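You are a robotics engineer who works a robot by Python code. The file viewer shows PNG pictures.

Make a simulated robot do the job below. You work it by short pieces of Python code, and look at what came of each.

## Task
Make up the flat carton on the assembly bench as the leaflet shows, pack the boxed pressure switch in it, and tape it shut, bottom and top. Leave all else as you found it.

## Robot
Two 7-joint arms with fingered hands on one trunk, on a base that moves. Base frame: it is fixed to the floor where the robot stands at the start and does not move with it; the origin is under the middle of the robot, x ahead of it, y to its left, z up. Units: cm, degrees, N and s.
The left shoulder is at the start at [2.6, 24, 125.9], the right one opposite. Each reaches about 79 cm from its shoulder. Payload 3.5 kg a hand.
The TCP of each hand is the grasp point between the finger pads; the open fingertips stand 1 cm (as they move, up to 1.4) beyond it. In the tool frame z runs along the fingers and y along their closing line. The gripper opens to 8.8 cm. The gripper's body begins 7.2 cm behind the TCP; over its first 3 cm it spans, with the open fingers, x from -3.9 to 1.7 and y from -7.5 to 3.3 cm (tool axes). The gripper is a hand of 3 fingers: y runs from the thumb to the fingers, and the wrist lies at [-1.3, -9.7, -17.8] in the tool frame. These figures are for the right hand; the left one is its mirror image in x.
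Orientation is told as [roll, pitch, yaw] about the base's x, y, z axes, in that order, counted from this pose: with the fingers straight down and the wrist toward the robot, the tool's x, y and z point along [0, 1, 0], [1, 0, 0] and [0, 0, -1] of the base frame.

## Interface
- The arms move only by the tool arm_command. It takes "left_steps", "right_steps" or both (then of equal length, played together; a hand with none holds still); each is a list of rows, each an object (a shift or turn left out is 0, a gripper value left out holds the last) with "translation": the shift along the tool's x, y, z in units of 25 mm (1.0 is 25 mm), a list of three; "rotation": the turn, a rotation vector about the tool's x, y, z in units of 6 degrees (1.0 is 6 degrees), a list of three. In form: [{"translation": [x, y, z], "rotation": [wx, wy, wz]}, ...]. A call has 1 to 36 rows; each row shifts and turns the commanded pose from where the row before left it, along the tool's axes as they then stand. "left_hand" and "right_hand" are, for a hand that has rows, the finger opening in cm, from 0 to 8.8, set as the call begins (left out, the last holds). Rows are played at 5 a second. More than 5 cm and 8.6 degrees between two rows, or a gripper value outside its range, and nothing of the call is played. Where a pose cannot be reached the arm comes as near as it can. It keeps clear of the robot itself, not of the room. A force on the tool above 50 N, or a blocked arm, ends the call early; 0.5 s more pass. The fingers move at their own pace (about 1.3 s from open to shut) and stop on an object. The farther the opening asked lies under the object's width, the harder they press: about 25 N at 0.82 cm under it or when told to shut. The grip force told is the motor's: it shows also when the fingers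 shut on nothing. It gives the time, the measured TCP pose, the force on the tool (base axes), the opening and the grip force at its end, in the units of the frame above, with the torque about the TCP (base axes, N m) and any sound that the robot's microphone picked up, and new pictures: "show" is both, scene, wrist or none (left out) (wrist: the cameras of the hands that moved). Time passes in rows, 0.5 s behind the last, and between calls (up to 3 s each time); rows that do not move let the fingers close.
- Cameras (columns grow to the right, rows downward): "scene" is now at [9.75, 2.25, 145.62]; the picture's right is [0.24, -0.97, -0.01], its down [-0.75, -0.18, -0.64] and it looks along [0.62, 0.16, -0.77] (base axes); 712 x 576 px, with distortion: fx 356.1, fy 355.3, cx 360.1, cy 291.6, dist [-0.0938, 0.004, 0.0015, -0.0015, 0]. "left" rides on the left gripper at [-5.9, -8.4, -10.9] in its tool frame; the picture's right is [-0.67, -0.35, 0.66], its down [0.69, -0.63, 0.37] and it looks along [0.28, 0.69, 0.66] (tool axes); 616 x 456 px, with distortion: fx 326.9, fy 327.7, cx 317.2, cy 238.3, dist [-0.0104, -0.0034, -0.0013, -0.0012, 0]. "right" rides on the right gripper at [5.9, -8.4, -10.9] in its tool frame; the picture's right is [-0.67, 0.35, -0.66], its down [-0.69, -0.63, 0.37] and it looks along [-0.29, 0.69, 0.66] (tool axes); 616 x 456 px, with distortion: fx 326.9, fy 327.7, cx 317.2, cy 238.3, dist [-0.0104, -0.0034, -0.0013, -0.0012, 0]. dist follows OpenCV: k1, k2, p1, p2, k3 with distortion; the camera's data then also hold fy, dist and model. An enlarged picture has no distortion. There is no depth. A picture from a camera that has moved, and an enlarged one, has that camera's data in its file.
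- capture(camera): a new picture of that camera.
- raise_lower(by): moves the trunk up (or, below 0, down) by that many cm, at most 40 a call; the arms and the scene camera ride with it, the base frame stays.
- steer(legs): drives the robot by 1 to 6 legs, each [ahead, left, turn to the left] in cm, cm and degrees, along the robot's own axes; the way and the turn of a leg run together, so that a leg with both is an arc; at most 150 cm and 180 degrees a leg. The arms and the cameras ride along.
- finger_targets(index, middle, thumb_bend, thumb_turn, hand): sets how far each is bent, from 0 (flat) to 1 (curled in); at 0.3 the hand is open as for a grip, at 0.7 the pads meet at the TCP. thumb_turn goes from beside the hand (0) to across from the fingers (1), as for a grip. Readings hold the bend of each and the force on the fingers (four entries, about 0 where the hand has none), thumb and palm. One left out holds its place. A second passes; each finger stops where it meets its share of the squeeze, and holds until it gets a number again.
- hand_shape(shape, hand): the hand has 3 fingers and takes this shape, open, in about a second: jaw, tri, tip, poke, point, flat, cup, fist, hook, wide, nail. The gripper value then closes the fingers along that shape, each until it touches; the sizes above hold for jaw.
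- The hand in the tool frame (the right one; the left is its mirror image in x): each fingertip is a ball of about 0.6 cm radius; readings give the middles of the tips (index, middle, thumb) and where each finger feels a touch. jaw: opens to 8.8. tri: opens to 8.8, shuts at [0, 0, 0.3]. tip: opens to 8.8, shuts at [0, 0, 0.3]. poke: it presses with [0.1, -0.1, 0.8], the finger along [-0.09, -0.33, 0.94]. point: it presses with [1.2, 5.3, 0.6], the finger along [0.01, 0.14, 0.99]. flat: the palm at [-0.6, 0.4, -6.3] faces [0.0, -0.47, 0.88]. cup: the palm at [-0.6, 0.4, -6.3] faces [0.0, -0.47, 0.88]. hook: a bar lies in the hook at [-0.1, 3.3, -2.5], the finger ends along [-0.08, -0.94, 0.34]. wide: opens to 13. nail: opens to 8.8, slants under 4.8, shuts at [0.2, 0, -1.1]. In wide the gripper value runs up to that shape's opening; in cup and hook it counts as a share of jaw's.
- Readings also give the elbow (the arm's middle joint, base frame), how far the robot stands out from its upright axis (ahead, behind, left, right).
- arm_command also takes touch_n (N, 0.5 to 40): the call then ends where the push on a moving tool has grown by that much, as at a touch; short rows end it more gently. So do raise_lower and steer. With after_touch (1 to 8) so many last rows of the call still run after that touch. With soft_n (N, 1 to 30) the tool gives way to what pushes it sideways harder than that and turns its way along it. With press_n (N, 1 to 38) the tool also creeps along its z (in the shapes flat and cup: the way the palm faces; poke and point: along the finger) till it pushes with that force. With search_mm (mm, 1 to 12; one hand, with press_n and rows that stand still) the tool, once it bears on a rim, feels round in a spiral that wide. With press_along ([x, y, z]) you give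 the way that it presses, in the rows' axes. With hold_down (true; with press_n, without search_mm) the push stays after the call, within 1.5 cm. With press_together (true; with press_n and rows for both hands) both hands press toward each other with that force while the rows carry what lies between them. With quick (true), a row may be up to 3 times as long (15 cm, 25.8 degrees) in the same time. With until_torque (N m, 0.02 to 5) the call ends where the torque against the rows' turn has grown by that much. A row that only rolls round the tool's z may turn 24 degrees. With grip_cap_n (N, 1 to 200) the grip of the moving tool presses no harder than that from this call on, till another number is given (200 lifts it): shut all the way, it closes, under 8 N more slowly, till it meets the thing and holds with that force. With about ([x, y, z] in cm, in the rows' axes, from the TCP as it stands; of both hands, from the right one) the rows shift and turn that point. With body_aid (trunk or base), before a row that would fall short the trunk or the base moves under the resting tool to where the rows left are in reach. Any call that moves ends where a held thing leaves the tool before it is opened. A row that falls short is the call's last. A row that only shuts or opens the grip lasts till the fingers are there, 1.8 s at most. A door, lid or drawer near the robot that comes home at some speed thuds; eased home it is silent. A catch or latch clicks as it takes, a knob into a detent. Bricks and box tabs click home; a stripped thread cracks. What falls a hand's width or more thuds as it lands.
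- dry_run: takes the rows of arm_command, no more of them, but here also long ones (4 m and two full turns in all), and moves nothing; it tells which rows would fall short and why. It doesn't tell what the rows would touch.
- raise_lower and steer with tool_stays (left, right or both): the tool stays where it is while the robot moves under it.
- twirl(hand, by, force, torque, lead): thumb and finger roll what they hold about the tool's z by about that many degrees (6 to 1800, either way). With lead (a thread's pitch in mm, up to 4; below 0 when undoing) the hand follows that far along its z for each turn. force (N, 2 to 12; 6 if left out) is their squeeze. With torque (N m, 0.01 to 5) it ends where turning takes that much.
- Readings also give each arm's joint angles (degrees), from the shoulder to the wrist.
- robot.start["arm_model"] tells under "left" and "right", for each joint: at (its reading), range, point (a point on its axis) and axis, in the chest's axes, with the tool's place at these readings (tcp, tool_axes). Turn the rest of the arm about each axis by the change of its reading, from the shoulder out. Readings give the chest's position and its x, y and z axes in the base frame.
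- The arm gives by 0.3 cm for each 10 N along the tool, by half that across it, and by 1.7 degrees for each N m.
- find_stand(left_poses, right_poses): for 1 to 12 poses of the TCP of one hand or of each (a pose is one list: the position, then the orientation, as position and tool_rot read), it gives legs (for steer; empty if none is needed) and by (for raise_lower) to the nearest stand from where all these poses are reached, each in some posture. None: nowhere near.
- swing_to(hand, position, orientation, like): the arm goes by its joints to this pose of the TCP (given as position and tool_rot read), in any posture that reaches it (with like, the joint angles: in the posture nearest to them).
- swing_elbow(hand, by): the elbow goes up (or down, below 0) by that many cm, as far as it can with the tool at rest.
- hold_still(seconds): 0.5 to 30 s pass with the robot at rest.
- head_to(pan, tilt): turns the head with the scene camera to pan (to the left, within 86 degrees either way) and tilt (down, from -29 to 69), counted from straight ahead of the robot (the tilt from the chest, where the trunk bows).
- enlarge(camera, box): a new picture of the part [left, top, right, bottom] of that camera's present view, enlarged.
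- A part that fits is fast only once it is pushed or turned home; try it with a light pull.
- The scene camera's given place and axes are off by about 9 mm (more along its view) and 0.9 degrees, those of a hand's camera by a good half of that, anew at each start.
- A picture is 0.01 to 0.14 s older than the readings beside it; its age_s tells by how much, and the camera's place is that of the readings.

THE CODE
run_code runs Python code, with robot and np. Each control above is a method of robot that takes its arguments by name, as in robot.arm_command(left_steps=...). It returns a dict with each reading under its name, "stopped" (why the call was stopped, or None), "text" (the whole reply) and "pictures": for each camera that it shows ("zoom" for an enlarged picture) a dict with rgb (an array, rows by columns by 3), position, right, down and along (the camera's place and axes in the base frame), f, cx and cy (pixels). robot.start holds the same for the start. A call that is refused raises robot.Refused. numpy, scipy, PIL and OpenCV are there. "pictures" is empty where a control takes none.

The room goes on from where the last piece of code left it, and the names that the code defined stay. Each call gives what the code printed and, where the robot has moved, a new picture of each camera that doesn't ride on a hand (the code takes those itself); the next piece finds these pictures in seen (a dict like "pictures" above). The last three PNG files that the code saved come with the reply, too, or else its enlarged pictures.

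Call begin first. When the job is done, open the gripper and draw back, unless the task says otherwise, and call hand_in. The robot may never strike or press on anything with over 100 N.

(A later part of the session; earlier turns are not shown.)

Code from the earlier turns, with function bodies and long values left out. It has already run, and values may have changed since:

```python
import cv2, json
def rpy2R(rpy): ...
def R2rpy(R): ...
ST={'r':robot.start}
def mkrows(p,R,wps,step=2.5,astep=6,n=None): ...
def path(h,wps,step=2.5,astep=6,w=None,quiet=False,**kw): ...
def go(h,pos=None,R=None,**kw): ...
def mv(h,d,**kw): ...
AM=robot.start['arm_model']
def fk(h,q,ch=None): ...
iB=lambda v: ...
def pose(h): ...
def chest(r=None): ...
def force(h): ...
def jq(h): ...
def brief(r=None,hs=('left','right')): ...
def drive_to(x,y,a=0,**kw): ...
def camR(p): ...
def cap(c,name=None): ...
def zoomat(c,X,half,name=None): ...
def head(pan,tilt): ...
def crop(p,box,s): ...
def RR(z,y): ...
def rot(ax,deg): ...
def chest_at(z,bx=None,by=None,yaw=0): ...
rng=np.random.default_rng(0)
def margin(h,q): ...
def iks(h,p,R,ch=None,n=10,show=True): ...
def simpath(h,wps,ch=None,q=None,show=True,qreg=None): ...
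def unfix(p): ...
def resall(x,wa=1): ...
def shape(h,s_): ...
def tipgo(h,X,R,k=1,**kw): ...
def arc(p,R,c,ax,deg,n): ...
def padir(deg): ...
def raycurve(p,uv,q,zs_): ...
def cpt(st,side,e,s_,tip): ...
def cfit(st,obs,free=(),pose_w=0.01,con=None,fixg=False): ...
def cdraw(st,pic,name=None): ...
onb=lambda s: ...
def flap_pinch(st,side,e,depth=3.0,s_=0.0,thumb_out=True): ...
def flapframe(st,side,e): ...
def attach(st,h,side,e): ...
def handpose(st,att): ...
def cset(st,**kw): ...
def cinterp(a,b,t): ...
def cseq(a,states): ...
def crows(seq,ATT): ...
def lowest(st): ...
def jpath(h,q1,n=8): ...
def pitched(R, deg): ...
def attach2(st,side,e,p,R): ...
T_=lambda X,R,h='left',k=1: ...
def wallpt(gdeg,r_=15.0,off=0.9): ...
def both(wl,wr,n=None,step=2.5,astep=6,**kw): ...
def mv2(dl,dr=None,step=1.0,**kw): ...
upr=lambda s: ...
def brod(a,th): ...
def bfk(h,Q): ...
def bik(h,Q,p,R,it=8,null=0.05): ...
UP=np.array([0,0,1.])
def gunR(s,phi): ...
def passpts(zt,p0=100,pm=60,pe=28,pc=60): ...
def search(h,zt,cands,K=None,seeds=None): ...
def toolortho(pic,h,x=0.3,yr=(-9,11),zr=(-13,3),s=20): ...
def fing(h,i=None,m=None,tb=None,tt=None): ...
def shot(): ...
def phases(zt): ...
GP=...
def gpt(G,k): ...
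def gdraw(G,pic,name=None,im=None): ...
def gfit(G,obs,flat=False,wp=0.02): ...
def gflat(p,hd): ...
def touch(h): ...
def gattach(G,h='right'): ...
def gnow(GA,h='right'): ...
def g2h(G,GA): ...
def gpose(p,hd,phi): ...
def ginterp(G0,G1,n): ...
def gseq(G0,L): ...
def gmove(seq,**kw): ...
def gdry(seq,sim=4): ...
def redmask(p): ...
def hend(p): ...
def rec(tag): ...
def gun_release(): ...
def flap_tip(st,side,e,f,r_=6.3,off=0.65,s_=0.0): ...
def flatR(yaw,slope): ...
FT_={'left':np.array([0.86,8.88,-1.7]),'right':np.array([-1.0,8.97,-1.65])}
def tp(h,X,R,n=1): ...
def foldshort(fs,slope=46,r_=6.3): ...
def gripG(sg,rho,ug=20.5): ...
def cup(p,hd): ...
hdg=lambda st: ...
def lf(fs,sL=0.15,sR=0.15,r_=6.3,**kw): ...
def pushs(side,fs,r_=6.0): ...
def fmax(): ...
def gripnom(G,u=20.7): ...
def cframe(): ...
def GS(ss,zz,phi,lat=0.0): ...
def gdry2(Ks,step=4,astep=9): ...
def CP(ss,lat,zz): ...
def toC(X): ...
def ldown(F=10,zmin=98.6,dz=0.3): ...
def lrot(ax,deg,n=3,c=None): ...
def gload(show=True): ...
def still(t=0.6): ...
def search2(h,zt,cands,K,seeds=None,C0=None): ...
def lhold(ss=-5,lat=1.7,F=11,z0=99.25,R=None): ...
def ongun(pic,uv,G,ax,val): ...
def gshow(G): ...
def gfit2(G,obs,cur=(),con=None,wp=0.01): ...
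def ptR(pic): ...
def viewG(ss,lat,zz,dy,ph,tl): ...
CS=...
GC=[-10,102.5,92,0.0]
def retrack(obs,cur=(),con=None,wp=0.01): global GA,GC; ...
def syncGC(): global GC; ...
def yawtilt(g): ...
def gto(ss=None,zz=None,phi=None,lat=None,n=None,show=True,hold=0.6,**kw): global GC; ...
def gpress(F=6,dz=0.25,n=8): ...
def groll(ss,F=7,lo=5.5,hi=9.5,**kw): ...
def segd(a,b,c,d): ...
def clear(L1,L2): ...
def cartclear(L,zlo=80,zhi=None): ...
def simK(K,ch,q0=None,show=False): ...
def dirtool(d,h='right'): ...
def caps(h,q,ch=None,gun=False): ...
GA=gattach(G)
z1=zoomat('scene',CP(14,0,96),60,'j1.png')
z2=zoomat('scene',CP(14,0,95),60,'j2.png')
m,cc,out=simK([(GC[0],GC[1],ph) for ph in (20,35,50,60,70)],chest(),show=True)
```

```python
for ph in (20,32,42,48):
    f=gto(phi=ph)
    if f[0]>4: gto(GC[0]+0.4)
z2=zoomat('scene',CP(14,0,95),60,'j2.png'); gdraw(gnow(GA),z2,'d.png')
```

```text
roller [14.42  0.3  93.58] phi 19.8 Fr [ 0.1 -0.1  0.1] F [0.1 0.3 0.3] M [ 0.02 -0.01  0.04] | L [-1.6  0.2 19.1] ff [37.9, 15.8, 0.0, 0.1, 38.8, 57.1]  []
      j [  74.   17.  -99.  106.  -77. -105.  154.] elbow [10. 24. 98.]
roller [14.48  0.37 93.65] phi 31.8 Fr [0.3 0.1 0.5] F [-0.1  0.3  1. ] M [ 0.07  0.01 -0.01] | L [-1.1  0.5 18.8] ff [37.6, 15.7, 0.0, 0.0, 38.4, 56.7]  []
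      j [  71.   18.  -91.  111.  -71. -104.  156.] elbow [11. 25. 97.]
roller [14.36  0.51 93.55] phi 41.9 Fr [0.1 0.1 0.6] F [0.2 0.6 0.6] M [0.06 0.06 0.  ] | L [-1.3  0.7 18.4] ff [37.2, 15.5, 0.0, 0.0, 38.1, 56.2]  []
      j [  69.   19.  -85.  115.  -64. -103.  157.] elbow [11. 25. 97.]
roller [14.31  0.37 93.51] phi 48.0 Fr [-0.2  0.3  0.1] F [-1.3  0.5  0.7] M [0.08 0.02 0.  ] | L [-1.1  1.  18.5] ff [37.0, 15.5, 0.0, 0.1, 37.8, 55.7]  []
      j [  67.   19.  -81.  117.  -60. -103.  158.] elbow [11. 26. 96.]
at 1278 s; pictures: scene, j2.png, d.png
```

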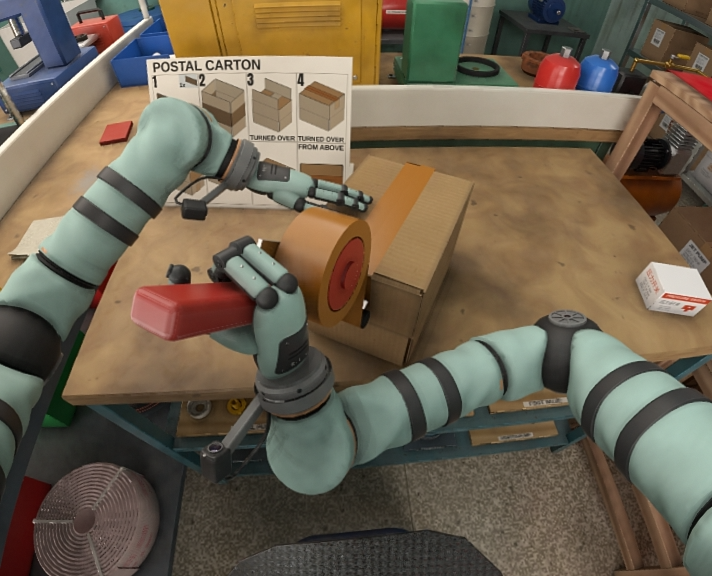

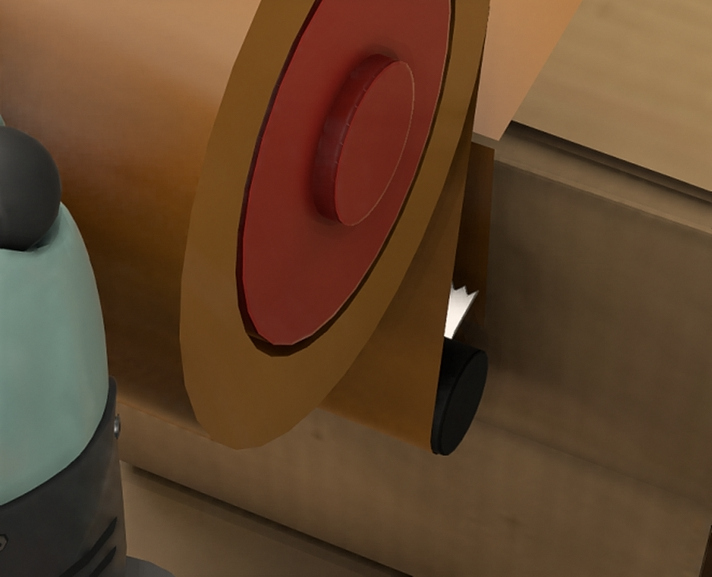

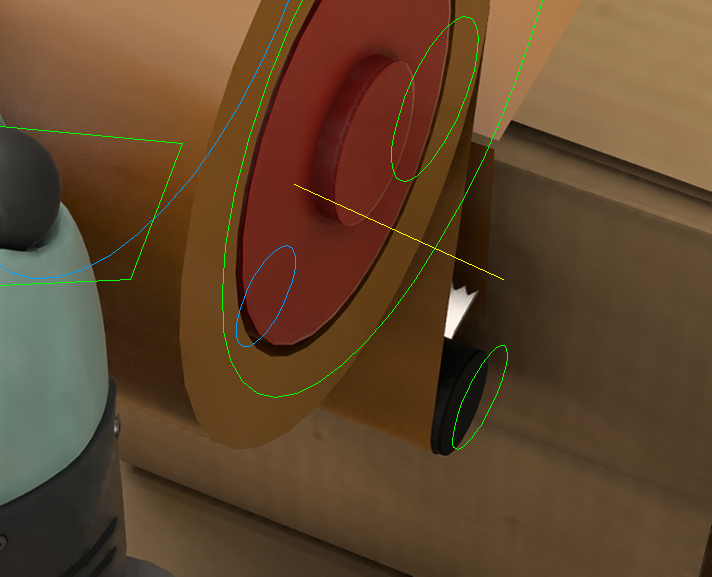

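```python
gto(phi=58)
for k in range(7):
    f=gto(GC[0]-0.4)
    if f[0]>2.5 or 'heard' in ST['r']['text']: break
z2=zoomat('scene',CP(14,0,95),60,'j2.png')
```

```text
roller [14.32  0.45 93.54] phi 57.9 Fr [-0.   0.2  0.1] F [0.  0.6 0.2] M [ 0.03 -0.    0.02] | L [-2.   0.8 18.4] ff [36.5, 15.5, 0.1, 0.1, 37.3, 55.2]  []
      j [  64.   19.  -74.  119.  -54. -102.  159.] elbow [11. 27. 95.]
roller [13.88  0.43 93.38] phi 58.0 Fr [-0.   0.2  0. ] F [-0.1 -0.7 -0.2] M [ 0.07 -0.    0.  ] | L [ 0.  -0.1 18.9] ff [36.4, 15.4, 0.1, 0.0, 37.3, 55.2]  []
      j [  64.   19.  -73.  119.  -54. -102.  159.] elbow [11. 27. 95.]
roller [13.7   0.48 93.52] phi 58.3 Fr [ 1.2 -0.1  1.4] F [ 1.1 -0.2  1.4] M [ 0.06 -0.15 -0.05] | L [-1.4  0.3 18.3] ff [36.9, 15.8, 0.0, 0.0, 37.5, 55.6]  []
      j [  64.   20.  -73.  118.  -53. -102.  160.] elbow [11. 27. 95.]
  > ['heard: snap']
roller [13.39  0.38 93.28] phi 58.7 Fr [ 2.2 -0.4  1.5] F [ 2.8 -1.1  1.1] M [ 0.05 -0.34 -0.06] | L [-0.9  0.1 18.7] ff [37.7, 16.6, 0.0, 0.1, 37.5, 56.1]  []
      j [  64.   20.  -73.  118.  -53. -102.  161.] elbow [11. 27. 95.]
roller [13.08  0.47 93.43] phi 58.7 Fr [ 3.6 -0.5  3.6] F [4.  0.3 3.7] M [ 0.12 -0.52 -0.12] | L [-1.9  0.4 18.2] ff [38.8, 17.5, 0.1, 0.1, 37.6, 57.0]  []
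      j [  64.   20.  -72.  118.  -52. -101.  161.] elbow [11. 27. 95.]
at 1285 s; pictures: scene, j2.png
```

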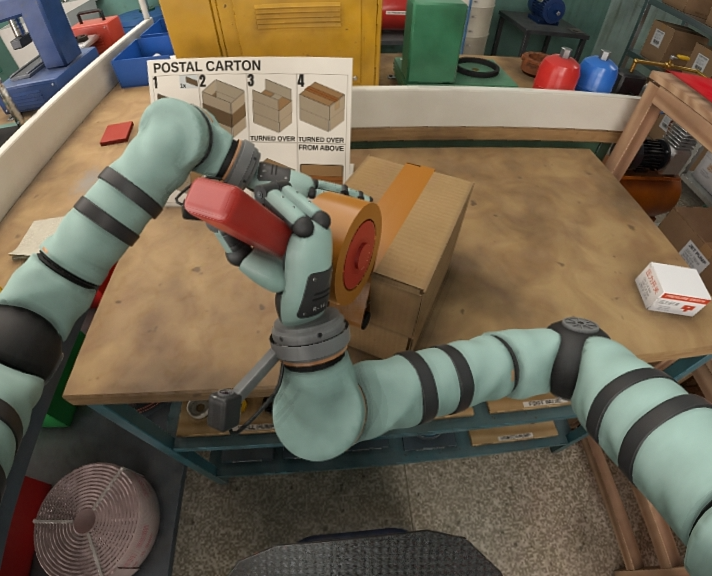

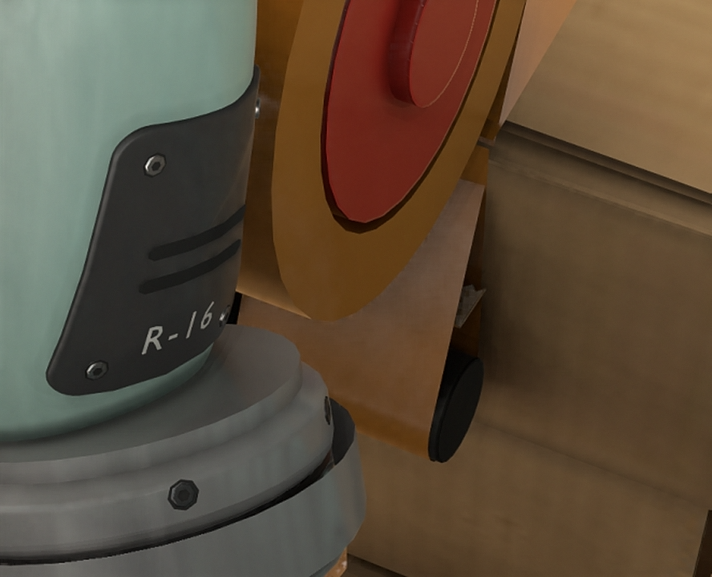

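```python
gto(GC[0]+3.0,GC[1]+0.3,show=False); gto(GC[0]+1,102,75)
mv('left',[0,0,1.5],step=0.4,quiet=True); mv('left',[-2,14,6],step=2,quiet=True)
go('left',[62,45,108],flatR(-60,20))
pl=cap('left','l.png'); zl=zoomat('left',CP(8,0,96),130,'l2.png')
```

```text
roller [ 16.61   0.55 101.89] phi 74.9 Fr [-0.1  0.2  0.5] F [-0.3 -0.1  0.4] M [ 0.07  0.03 -0.02] | L [-0.6  0.3 17. ] ff [35.1, 15.1, 0.0, 0.1, 36.0, 52.7]  []
      j [  69.   11.  -53.  125.  -30. -102.  145.] elbow [12. 22. 97.]
t=1298.1 stopped=None
 left: p=[ 61.79  44.63 107.81] rpy=[  0.  -8. -60.] F=[ 0.5 -0.   0.1] M=[-0.01 -0.01  0.04] w=8.06 g=0.1 ff=[0.0, 0.1, 0.0, 0.1, 0.0, 0.1] j=[ 57  81 -19 114 133 -83  11] elb=[ 36.  73. 112.]
  > stops so far: 2, the hardest at 52 N
at 1298 s; pictures: scene, l.png, l2.png
```

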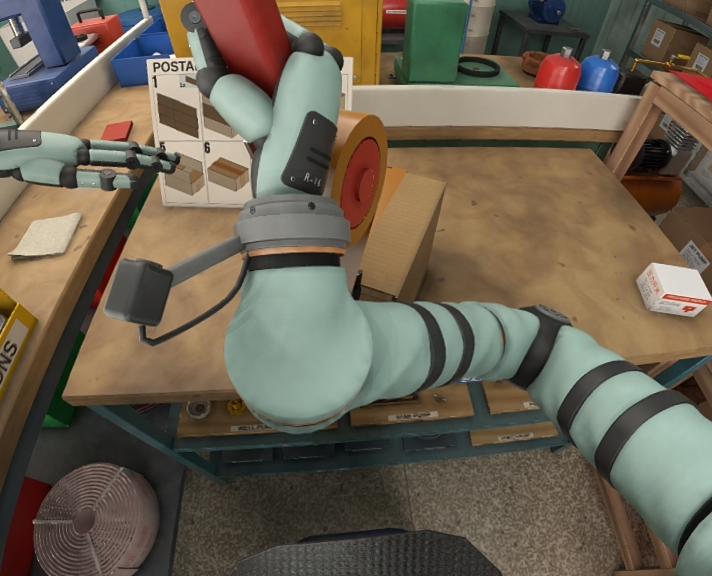

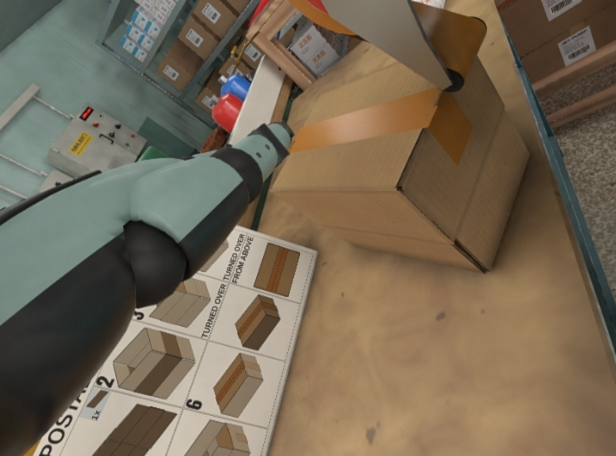

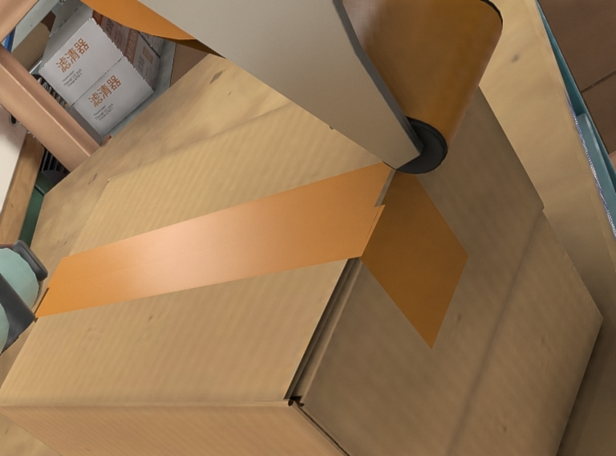

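```python
p,R=pose('right'); g=gnow(GA)
seq=gseq(g,[((g[0]+[0,-3,4],g[1]),3),((np.array([66,-14,104.]),gunR(padir(150),95)),12)])
q=jq('right')
for g_ in seq[2::3]:
    q=simpath('right',[g2h(g_,GA)],q=q,show=False); print(q.round(0),cartclear(caps('right',q,gun=True)))
gmove(seq); fing('right',1,1)
z=zoomat('scene',CP(0,-3,92),125,'j1.png')
```

```text
[ 69.  12. -44. 129. -26. -98. 136.] (np.float64(5.3), 'fore')
[ 56.  16. -26. 137. -19. -82. 126.] (np.float64(8.5), 'fore')
[ 49.  21.  -7. 137.  -3. -71. 119.] (np.float64(12.7), 'fore')
[ 44.  29.   8. 130.  13. -61. 116.] (np.float64(18.2), 'fore')
[ 41.  39.  18. 117.  27. -50. 111.] (np.float64(23.9), 'fore')
t=1301.7 stopped=None
 right: p=[ 74.06 -12.99 125.55] rpy=[101.4 -23.  -61.5] F=[-0.5 -0.3 -4.8] M=[ 0.12 -0.13  0.01] w=3.04 g=62.4 ff=[31.3, 14.8, 0.0, 0.0, 31.0, 48.9] j=[ 36  61   6 117  12 -46 145] elb=[ 36. -27. 100.]
  > stops so far: 2, the hardest at 52 N
{'index': 1, 'middle': 1} -> [0.92, 0.92, 0.82, 0.58] [[0.28, -1.05, -3.62], [-0.79, -1.46, -3.72], [3.7, 1.34, -2.14]] [29.4, 11.5, 0.0, 0.1, 29.5, 42.4]
at 1303 s; pictures: scene, j1.png
```

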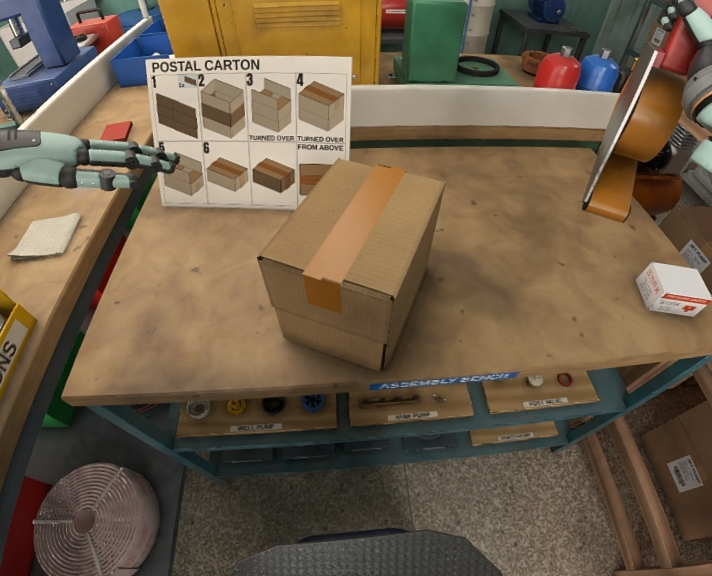

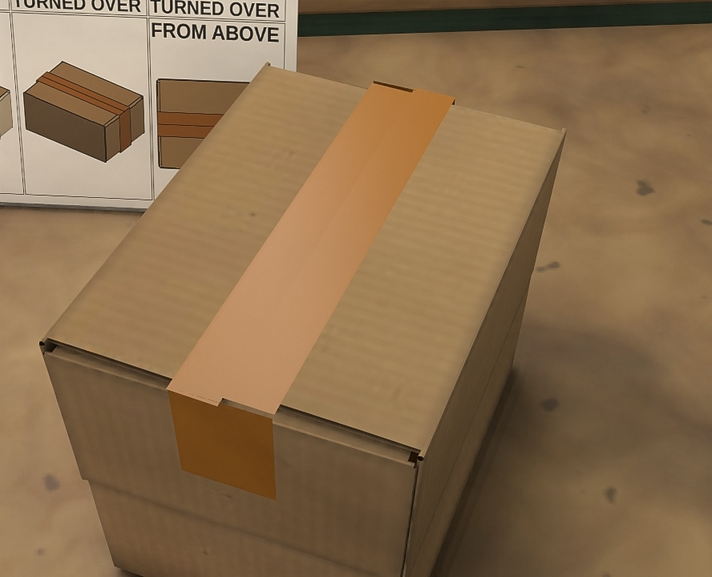

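```python
obs=[(z,(43,345),('B-',1,1,0)),(z,(268,66),('B-',1,-1,0)),(z,(421,458),('B+',1,1,0)),(z,(564,131),('B+',1,-1,0)),(z,(115,566),('A+',-1,-1,1))]
CS=cfit(cset(CS,f={('B+',1):90,('B-',1):90}),obs,con=lambda s:list(upr(s))+[(s['p'][2]-93.6)*3]); print(hdg(CS))
pl=cap('left','l.png'); p,R=pose('left')
campL=R.T@(pl['position']-p); crL=R.T@pl['right']; cdL=R.T@pl['down']; caL=R.T@pl['along']
maskL=np.ones((456,616),np.uint8); cv2.fillPoly(maskL,[np.array([[0,190],[200,140],[310,105],[300,170],[200,300],[130,370],[50,456],[0,456]],np.int32)],0)
distL=cv2.distanceTransform(np.pad(maskL,1),cv2.DIST_L2,3)[1:-1,1:-1]
Wc=CP(-12.4,0,95.5)
for st in ((15.3,21.9,112,0),(22,22,112,0),(22,22,112,-15)):
    c,C=chest_at(st[2],st[0],st[1],st[3]); PP=[];RS=[];info=[]
    for k in range(60000):
        R_=rpy2R([rng.uniform(-60,30),rng.uniform(0,80),rng.uniform(-150,-30)]); cpos=CP(rng.uniform(-24,-15),rng.uniform(-14,8),rng.uniform(112,128)); p_=cpos-R_@campL; d=R_.T@(Wc-cpos)
        if d@caL<5: continue
        u=317+327*(d@crL)/(d@caL); v=238+327*(d@cdL)/(d@caL)
        if not(0<u<615 and 0<v<455) or distL[int(v),int(u)]<50: continue
        tip=p_+R_@FT_['left']; cs=(-12.4-toC(cpos)[0])/np.linalg.norm(d)
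        if cs<0.2 or tip[2]<104 or (tip[0]>88 and tip[1]>12 and tip[2]<111): continue
        PP.append(C.T@(p_-c)); RS.append(C.T@R_); info.append((round(cs,2),R2rpy(R_).round(0),p_.round(0),round(u),round(v),p_,R_))
        if len(PP)>1200: break
    Q,e,P=bik('left',np.tile([80,40,-35,60,120,-100,-10.],(len(PP),1)),np.array(PP),np.array(RS),it=40)
    rg=np.array(AM['left']['range']); mg=np.minimum(np.minimum(Q-rg[:,0],rg[:,1]-Q).min(1),np.minimum(np.abs(Q[:,5])-15,Q[:,3]-25))
    ok=np.nonzero((e<0.3)&(mg>8)&(Q[:,5]<0))[0]; print(st,len(PP),len(ok))
    for i in sorted(ok,key=lambda i:-info[i][0])[:4]: print('  ',info[i][:5],Q[i].round(0),round(mg[i]))
```

```text
p [70.65 17.86 93.6 ] axes [[-0.892, 0.452, 0.002], [-0.452, -0.892, 0.0], [0.002, -0.0, 1.0]] skew -2.1 {} res [0.2  0.14 0.08 0.15 0.11]
153.10564498646113
(15.3, 21.9, 112, 0) 1201 0
(22, 22, 112, 0) 1201 0
(22, 22, 112, -15) 1201 0
at 1303 s; pictures: l.png
```

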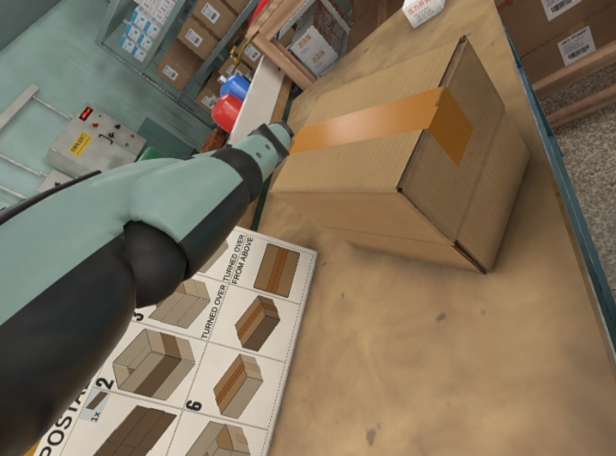

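```python
drive_to(15.3,11,0)
Gd=gflat([72.6,-21.5],183); g=gnow(GA); print(g[0])
Gh=(Gd[0]+[0,0,9],Gd[1]); Gm=(np.array([72,-22,100.]),ginterp(g,Gh,2)[0][1])
seq=gseq(g,[(Gm,11),(Gh,11)])
q=jq('right')
for g_ in seq[2::3]+[Gh,Gd]:
    q=simpath('right',[g2h(g_,GA)],q=q,show=False); P=fk('right',q)[2]; print(q.round(0),round(margin('right',q)),'wrist',P[5].round(0),'elb',P[3].round(0),cartclear(caps('right',q,gun=True)))
print(robot.dry_run(right_steps=mkrows(*pose('right'),[(*g2h(g_,GA),1) for g_ in seq]))['text'][:200])
```

```text
base (array([15.33, 13.64]), 0.09999999999999964) stopped in leg 1: the robot was blocked (no touch is felt but through what it carries); the commanded pose is now the measured one
[ 65.94 -22.65 103.87]
[ 33.  58.   5. 118.   7. -23. 129.] 26 wrist [ 56. -23. 115.] elb [ 35. -35.  98.] (np.float64(30.6), 'fist')
[ 29.  60.   2. 117.   3.   2. 115.] 27 wrist [ 56. -23. 112.] elb [ 34. -36.  98.] (np.float64(26.9), 'fist')
[ 27.  65.  -3. 115.  -4.  27. 103.] 29 wrist [ 56. -24. 109.] elb [ 32. -37. 100.] (np.float64(23.4), 'fist')
[ 25.  69.  -9. 111. -16.  53.  91.] 33 wrist [ 57. -26. 107.] elb [ 32. -38. 101.] (np.float64(20.9), 'fist')
[ 24.  72. -14. 106. -32.  77.  77.] 38 wrist [ 58. -28. 103.] elb [ 31. -38. 102.] (np.float64(20.6), 'fist')
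[ 26.  74. -22. 100. -51.  98.  58.] 44 wrist [ 58. -30. 101.] elb [ 31. -39. 103.] (np.float64(23.5), 'fist')
[ 32.  76. -32.  93. -73. 116.  37.] 48 wrist [ 60. -31.  98.] elb [ 33. -38. 104.] (np.float64(27.2), 'handle')
[ 34.  76. -35.  91. -80. 120.  30.] 44 wrist [ 60. -32.  98.] elb [ 33. -38. 104.] (np.float64(28.3), 'handle')
[ 33.  66. -41.  79. -88. 119.  21.] 45 wrist [ 60. -32.  89.] elb [ 34. -36. 100.] (np.float64(28.3), 'handle')
every row is in reach
right fingertips at the last pose, as now bent (base frame): [[54.6, -9.9, 89.6], [55.6, -9.4, 89.6], [50.2, -10.3, 89.3]]
at 1306 s; pictures: scene
```

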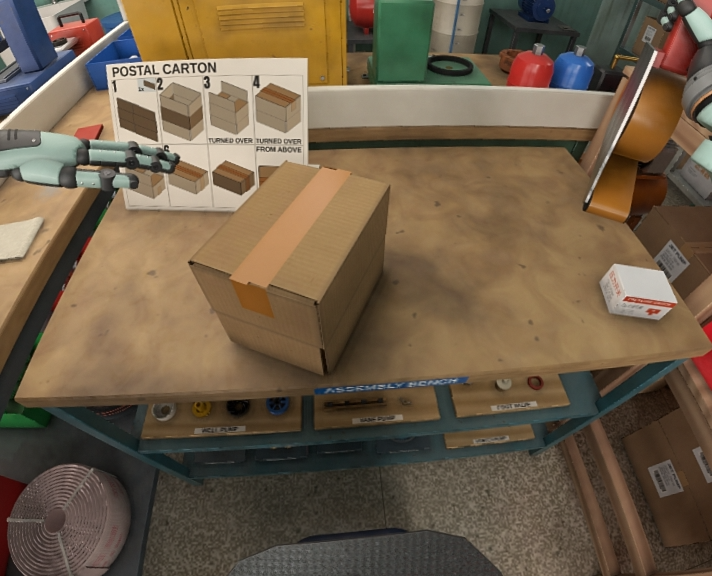

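```python
print(ST['r']['text'])
brief(); 
pl=cap('left','l.png'); pr2=cap('right','r.png')
head(-60,50); ps=cap('scene','s.png')
```

```text
t: 1306.1
left_position: [53.44, 47.76, 107.92]
left_tool_rot: [-0.1, -8.1, -48.6]
left_force: [-0.8, 0.6, 0.1]
left_moment: [0.01, 0.02, -0.01]
left_gripper_width: 8.06
left_finger_force: 0.2
left_shape: flat
left_bend: [0.0, 0.0, 0.7, 0.0]
left_finger forces: [0.0, 0.1, 0.0, 0.0, 0.0, 0.0]
left_fingertips: [[-0.96, 8.1, -2.05], [0.87, 8.89, -1.54], [-3.27, 4.7, -4.04]]
left_joint angles: [57.2, 81.4, -18.5, 113.5, 133.2, -82.8, 10.6]
left_elbow: [23.05, 70.04, 112.43]
right_position: [76.79, -6.09, 125.43]
right_tool_rot: [101.0, -23.2, -49.9]
right_force: [0.2, 0.1, -4.8]
right_moment: [0.11, -0.13, -0.01]
right_gripper_width: 2.9
right_finger_force: 57.1
right_shape: fingers
right_bend: [0.92, 0.92, 0.82, 0.59]
right_finger forces: [29.9, 11.9, 0.0, 0.1, 30.0, 43.2]
right_fingertips: [[0.28, -1.05, -3.62], [-0.79, -1.46, -3.72], [3.7, 1.34, -2.14]]
right_touch: [[1.09, 1.96, -6.12], [-0.85, -1.22, -3.86], [2.74, -1.04, -3.93]]
right_joint angles: [35.9, 61.2, 5.7, 117.5, 12.8, -46.6, 144.8]
right_elbow: [41.88, -27.67, 99.89]
trunk travel left (down, up): [-19.7, 25.7]
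robot x, y, heading: [12.3, 16.42, 11.6]
stands out: [59.1, 24.5, 58.0, 56.6]
chest position: [14.8, 16.58, 111.95]
chest axes: [[0.964, 0.1977, -0.178], [-0.2008, 0.9796, 0.0006], [0.1745, 0.0352, 0.984]]
head pan, tilt: [-4.9, 42.0]
stops so far: 3, the hardest at 52 N
stopped in leg 1: the robot was blocked (no touch is felt but through what it carries); the commanded pose is now the measured one
t=1306.1 stopped=stopped in leg 1: the robot was blocked (no touch is felt but through what it carries); the commanded pose is now the measured one
 left: p=[ 61.89  36.15 107.92] rpy=[ -0.1  -8.1 -60.1] F=[-0.7  0.7  0.1] M=[ 0.01  0.02 -0.01] w=8.06 g=0.2 ff=[0.0, 0.1, 0.0, 0.0, 0.0, 0.0] j=[ 57  81 -18 114 133 -83  11] elb=[ 37.  64. 112.]
 right: p=[ 74.03 -21.28 125.43] rpy=[101.  -23.2 -61.4] F=[ 0.2  0.1 -4.8] M=[ 0.08 -0.15 -0.01] w=2.9 g=57.1 ff=[29.9, 11.9, 0.0, 0.1, 30.0, 43.2] j=[ 36  61   6 118  13 -47 145] elb=[ 36. -35. 100.]
  > stops so far: 3, the hardest at 52 N
  > stopped in leg 1: the robot was blocked (no touch is felt but through what it carries); the commanded pose is now the measured one
at 1308 s; pictures: scene, l.png, r.png, s.png
```

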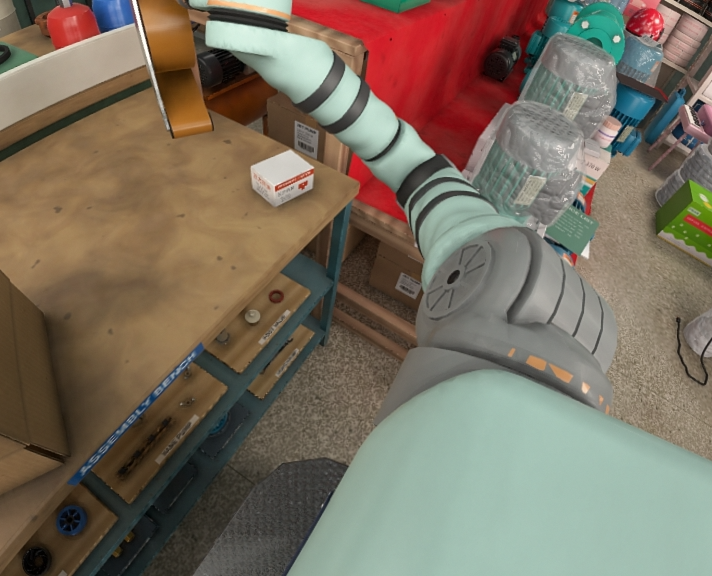

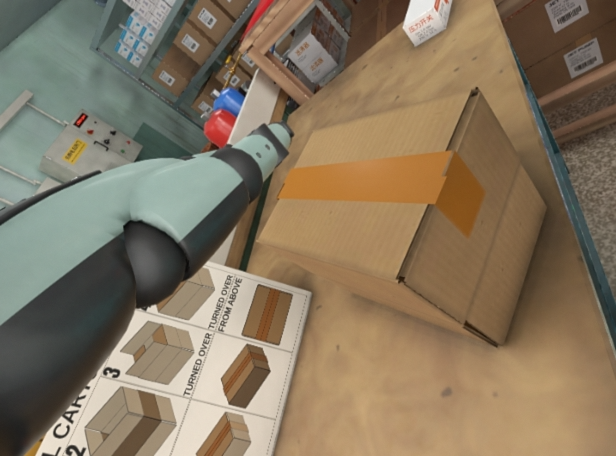

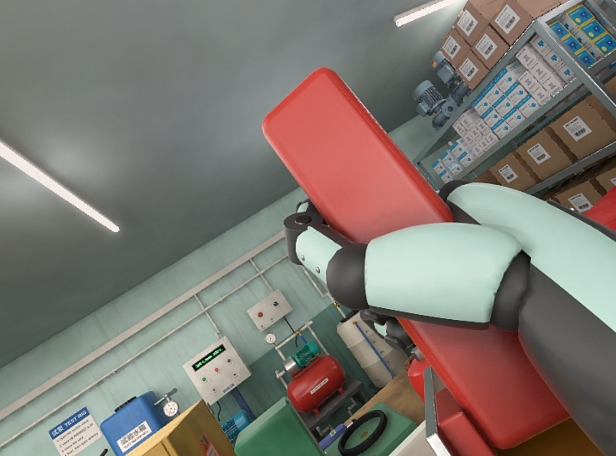

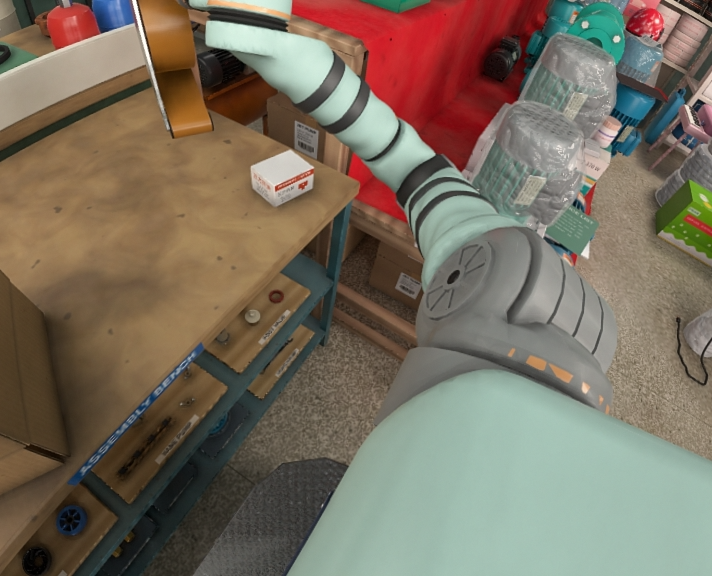

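```python
head(-25,48)
gmove(seq); still(1)
Gn=gnow(GA); zg=zoomat('scene',gpt(Gn,'hub')+[-4,0,-2],110,'gun.png'); gdraw(Gn,zg,'d.png'); pr2=cap('right','r.png')
```

```text
t=1313.9 stopped=None
 right: p=[ 50.35 -18.3   87.02] rpy=[ -1.1 -29.8 124. ] F=[-0.2  0.2 -4. ] M=[ 0.04  0.46 -0.01] w=2.85 g=48.3 ff=[29.9, 13.8, 0.1, 0.0, 20.3, 33.5] j=[ 33  75 -33  90 -82 123  30] elb=[ 33. -38. 104.]
  > stops so far: 3, the hardest at 52 N
at 1315 s; pictures: scene, gun.png, d.png, r.png
```

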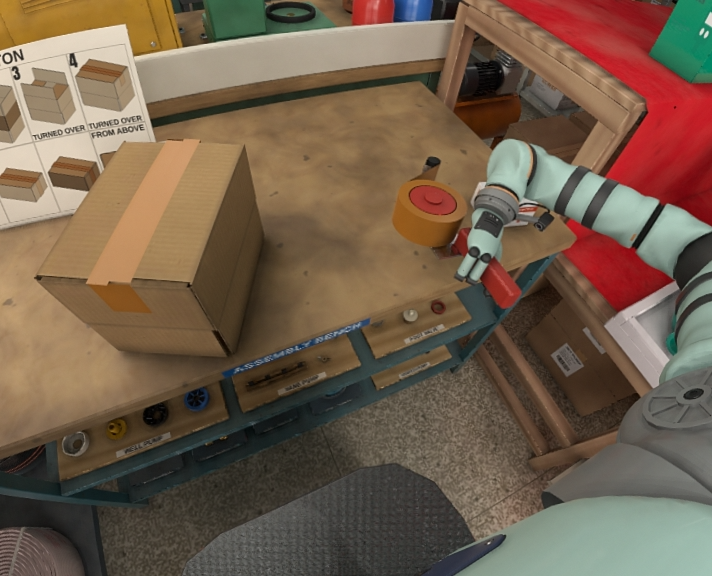

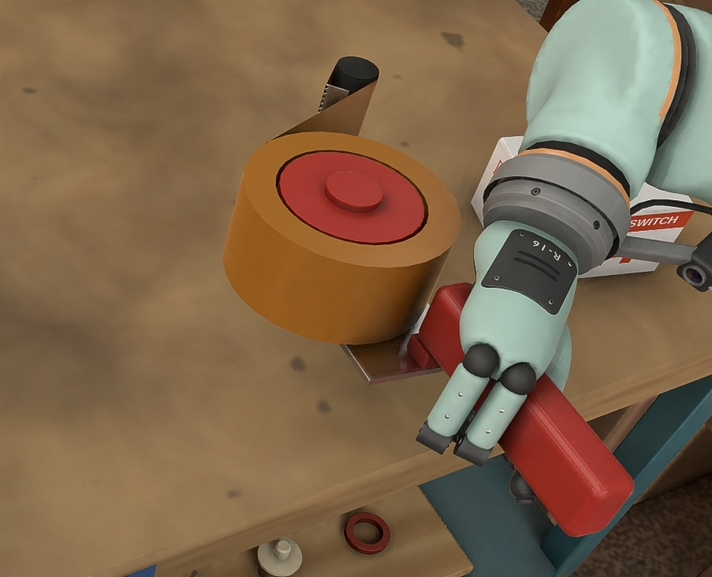

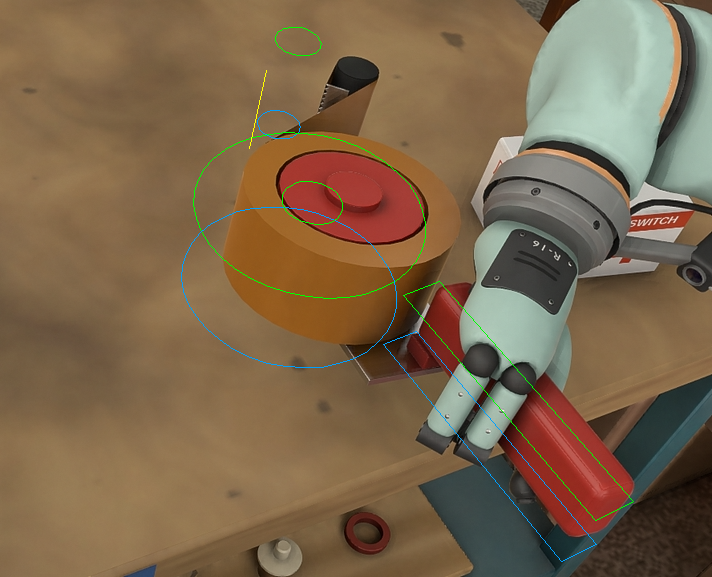

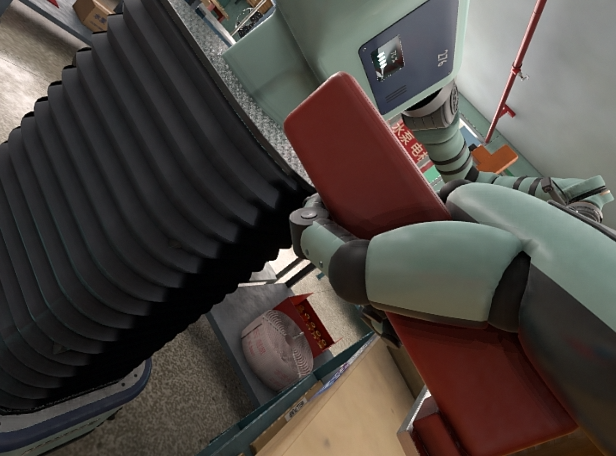

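```python
GP['plate']=[7.1,17.9,-2.7]
G=gfit2(Gn,[(zg,(357,69),'roller'),(zg,(354,188),'hub'),(zg,(370,381),'plate'),(pr2,hend(pr2),'heR')],[(zg,(225,255),'rm'),(zg,(330,343),'rm'),(zg,(460,215),'rp'),(zg,(243,183),'rp'),(zg,(370,267),'rp')],wp=0.003); gdraw(G,zg,'d.png'); print(G); GA=gattach(G); print(GA)
pd_,Rd_=g2h(Gd,GA); q=simpath('right',[g2h(Gh,GA),(pd_,Rd_)]); 
for a,b,r_,n in caps('right',q,gun=True): print(n,a.round(0),b.round(0),r_)
```

```text
res [ 0.24  0.02 -0.15  0.15  0.05 -0.31 -0.19 -0.2   0.12 -0.01 -0.18  0.09
 -0.02] d [ 1.11 -1.84 -0.85  5.44  6.09 -9.22]
roller [-22.1   38.56  88.66] phi 7.0 axis yaw 8.0 tilt 81.6
(array([ 72.91, -26.53,  88.66]), array([[ 0.11, -0.99,  0.1 ],
       [ 0.99,  0.1 , -0.1 ],
       [ 0.09,  0.11,  0.99]]))
(array([-14.32, -16.42, -10.4 ]), array([[-0.64,  0.76, -0.06],
       [ 0.7 ,  0.62,  0.35],
       [ 0.31,  0.19, -0.93]]))
   [ 49.32 -17.17  87.25] [ 35.  76. -33.  99. -89. 121.  30.] err 0.0 m 43 elb [ 34. -38. 105.]
   [ 49.32 -17.17  78.25] [ 33.  67. -39.  89. -96. 118.  24.] err 0.0 m 46 elb [ 34. -36. 100.]
upper [ 23. -11. 111.] [ 34. -36. 100.] 6.5
fore [ 34. -36. 100.] [ 60. -28.  92.] 5.5
hand [ 60. -28.  92.] [ 54. -23.  87.] 4.5
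cam [ 53. -30.  85.] [ 55. -29.  88.] 2.6
handle [ 56. -19.  83.] [ 44. -20.  83.] 2.2
roll [ 62. -19.  83.] [ 62. -13.  83.] 3.4
roll [ 64. -16.  83.] [ 59. -16.  83.] 3.4
fist [ 50. -18.  82.] [ 48. -20.  81.] 4.2
at 1315 s; pictures: d.png
```

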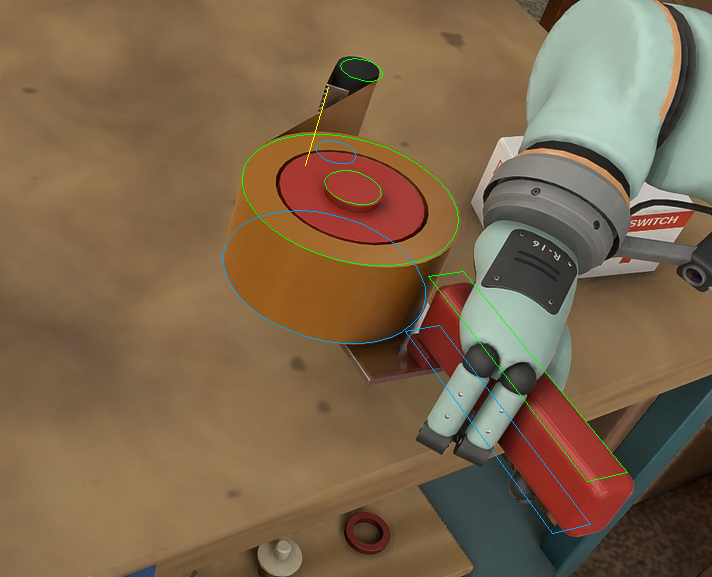

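```python
Gd=gflat([72.2,-21.5],182)
gmove(gseq(gnow(GA),[((Gd[0]+[0,0,5],Gd[1]),5),((Gd[0]+[0,0,2.5],Gd[1]),3)]))
for k in range(12):
    mv('right',[0,0,-0.5],quiet=True); still(0.6); M=iB(ST['r']['right_moment']); print(pose('right')[0][2].round(2),force('right').round(1),M.round(2))
    if force('right')[2]>-1.0: break
Gn=gnow(GA); zg=zoomat('scene',gpt(Gn,'hub')+[-4,0,-2],110,'gun.png'); gdraw(Gn,zg,'d.png')
```

```text
t=1317.0 stopped=None
 right: p=[ 49.02 -16.62  80.89] rpy=[ -3.6 -20.7 133.4] F=[-0.4  0.7 -4.4] M=[-0.03  0.46 -0.02] w=2.85 g=47.8 ff=[29.1, 13.9, 0.1, 0.1, 19.3, 33.3] j=[ 33  71 -38  95 -92 115  28] elb=[ 33. -37. 102.]
  > stops so far: 3, the hardest at 52 N
80.27 [ 0.1 -0.  -4.2] [-0.04  0.42  0.03]
79.7 [-0.2 -0.9 -4.3] [-0.    0.44  0.02]
79.17 [ 0.5  0.3 -3.9] [-0.01  0.47  0.02]
78.61 [-1.2  0.2 -3.2] [-0.01  0.47  0.02]
78.15 [ 0.5 -0.7 -4.8] [-0.05  0.43  0.04]
77.83 [-1.3 -0.3  3.6] [-0.19  0.03 -0.03]
at 1324 s; pictures: scene, gun.png, d.png
```

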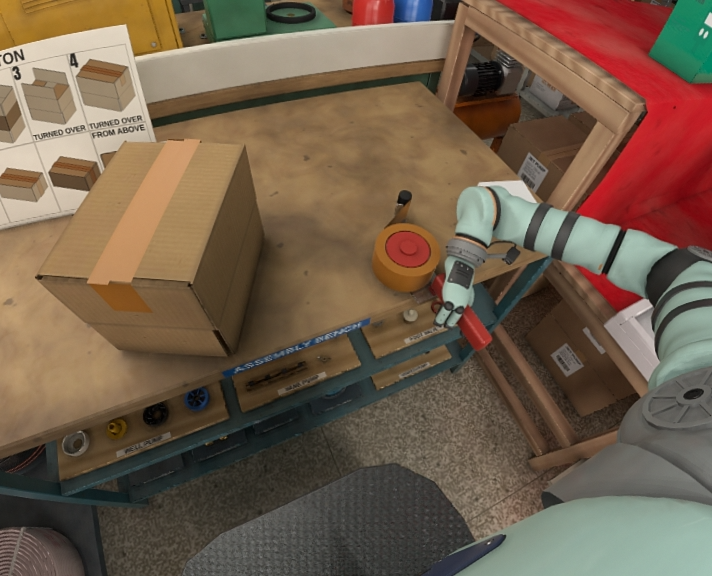

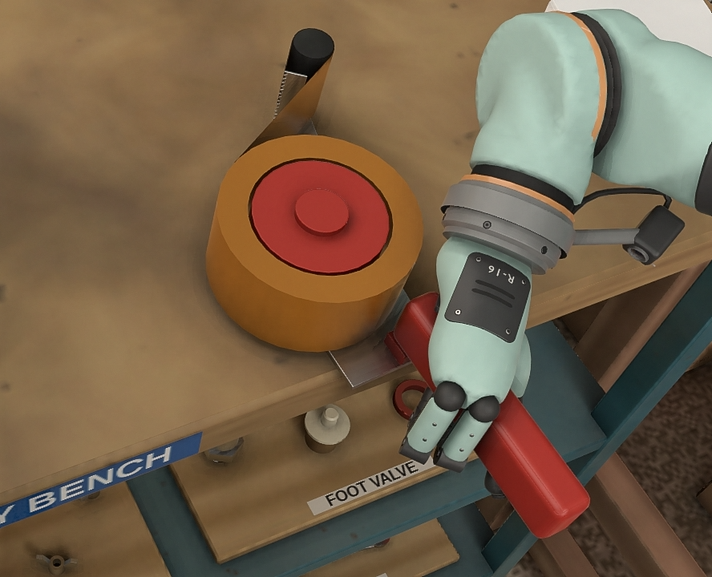

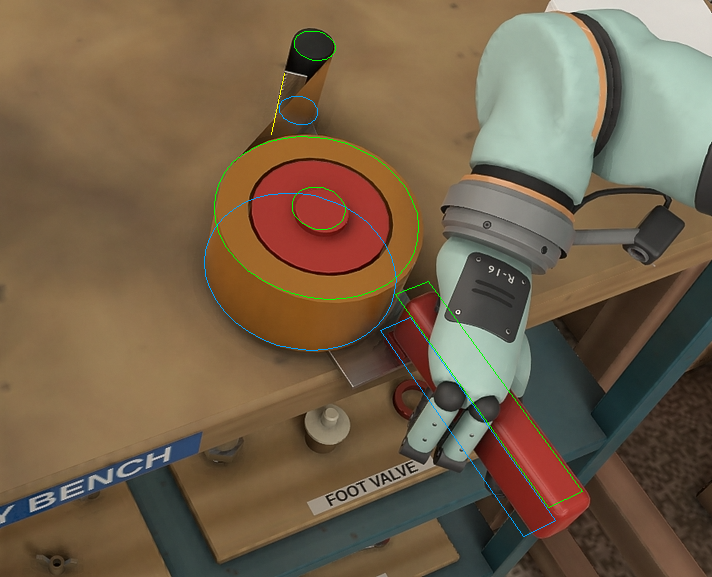

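```python
mv('right',[0,0,0.15],quiet=True)
fing('right',None,None,0.4,0.62); fing('right',0.7,0.7); fing('right',0.36,0.36,0.36,0.65); brief(hs=('right',))
zg=zoomat('scene',gpt(Gn,'hub')+[-4,0,-2],110,'gun.png')
```

```text
{'thumb_bend': 0.4, 'thumb_turn': 0.62} -> [0.91, 0.92, 0.38, 0.61] [[0.35, -1.11, -3.54], [-0.72, -1.3, -3.45], [4.73, -3.48, -0.96]] [19.4, 11.7, 0.0, 0.1, 0.1, 23.8]
{'index': 0.7, 'middle': 0.7} -> [0.85, 0.78, 0.4, 0.65] [[0.26, -1.55, -2.22], [-0.81, -0.4, -0.98], [4.68, -3.56, -1.05]] [2.2, 0.1, 0.0, 0.0, 0.0, 4.2]
{'index': 0.36, 'middle': 0.36, 'thumb_bend': 0.36, 'thumb_turn': 0.65} -> [0.46, 0.37, 0.37, 0.66] [[0.54, 3.12, 0.32], [-0.95, 4.15, 0.46], [4.31, -4.42, -0.59]] [0.0, 0.0, 0.0, 0.0, 0.0, 3.8]
t=1328.1 stopped=None
 right: p=[ 48.95 -16.65  77.99] rpy=[ -4.4 -20.5 133.5] F=[ 0.6 -0.3  4.2] M=[-0.04  0.01  0.  ] w=7.03 g=2.6 ff=[0.0, 0.0, 0.0, 0.0, 0.0, 3.8] j=[ 32  68 -40  91 -93 114  26] elb=[ 34. -37. 101.]
  > stops so far: 3, the hardest at 52 N
at 1328 s; pictures: scene, gun.png
```

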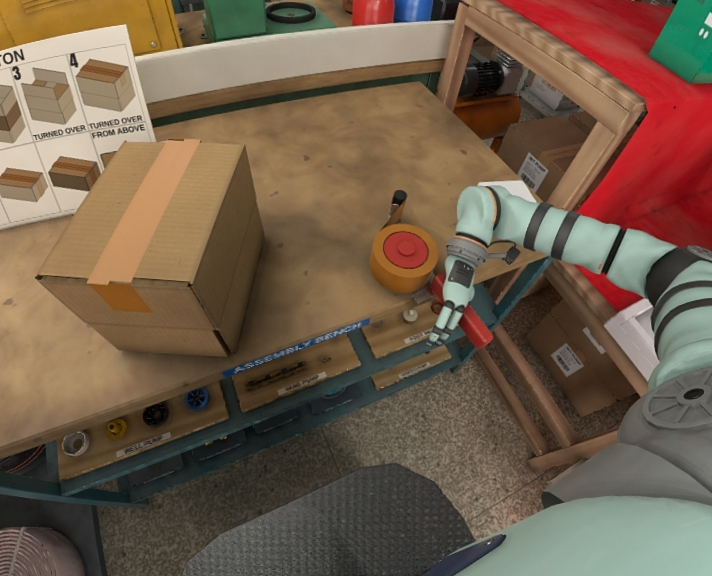

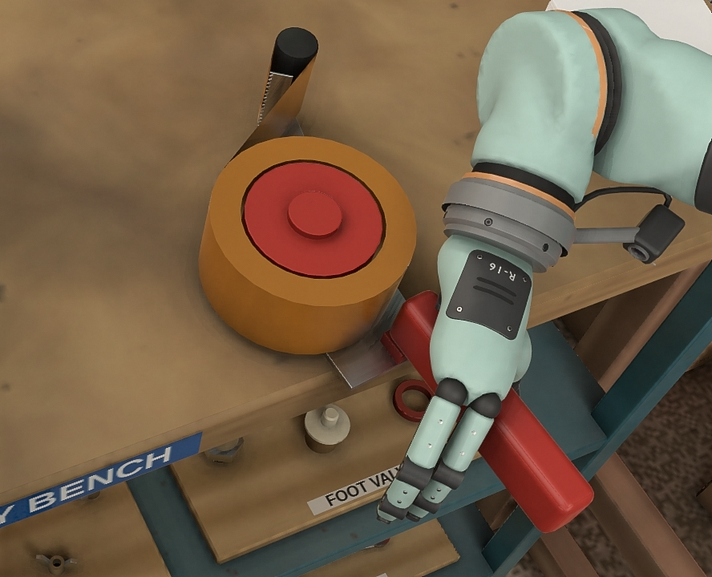

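```python
p,R=pose('right'); d=-R[:,2]
path('right',[(p+UP*1.0,R,4),(p+UP*1.0+d*9,R,9)],touch_n=8)
mv('right',[-4,0,6],quiet=True)
zg=zoomat('scene',gpt(Gn,'hub')+[-4,0,-2],110,'gun.png')
```

```text
t=1332.9 stopped=None
 right: p=[ 50.77 -19.38  87.05] rpy=[ -4.4 -20.5 133.5] F=[ 0.6  0.9 -0.1] M=[-0.   -0.01  0.  ] w=8.02 g=0.0 ff=[0.0, 0.1, 0.0, 0.0, 0.1, 0.0] j=[ 37  77 -36  93 -90 124  24] elb=[ 34. -38. 106.]
  > stops so far: 3, the hardest at 52 N
at 1335 s; pictures: scene, gun.png
```

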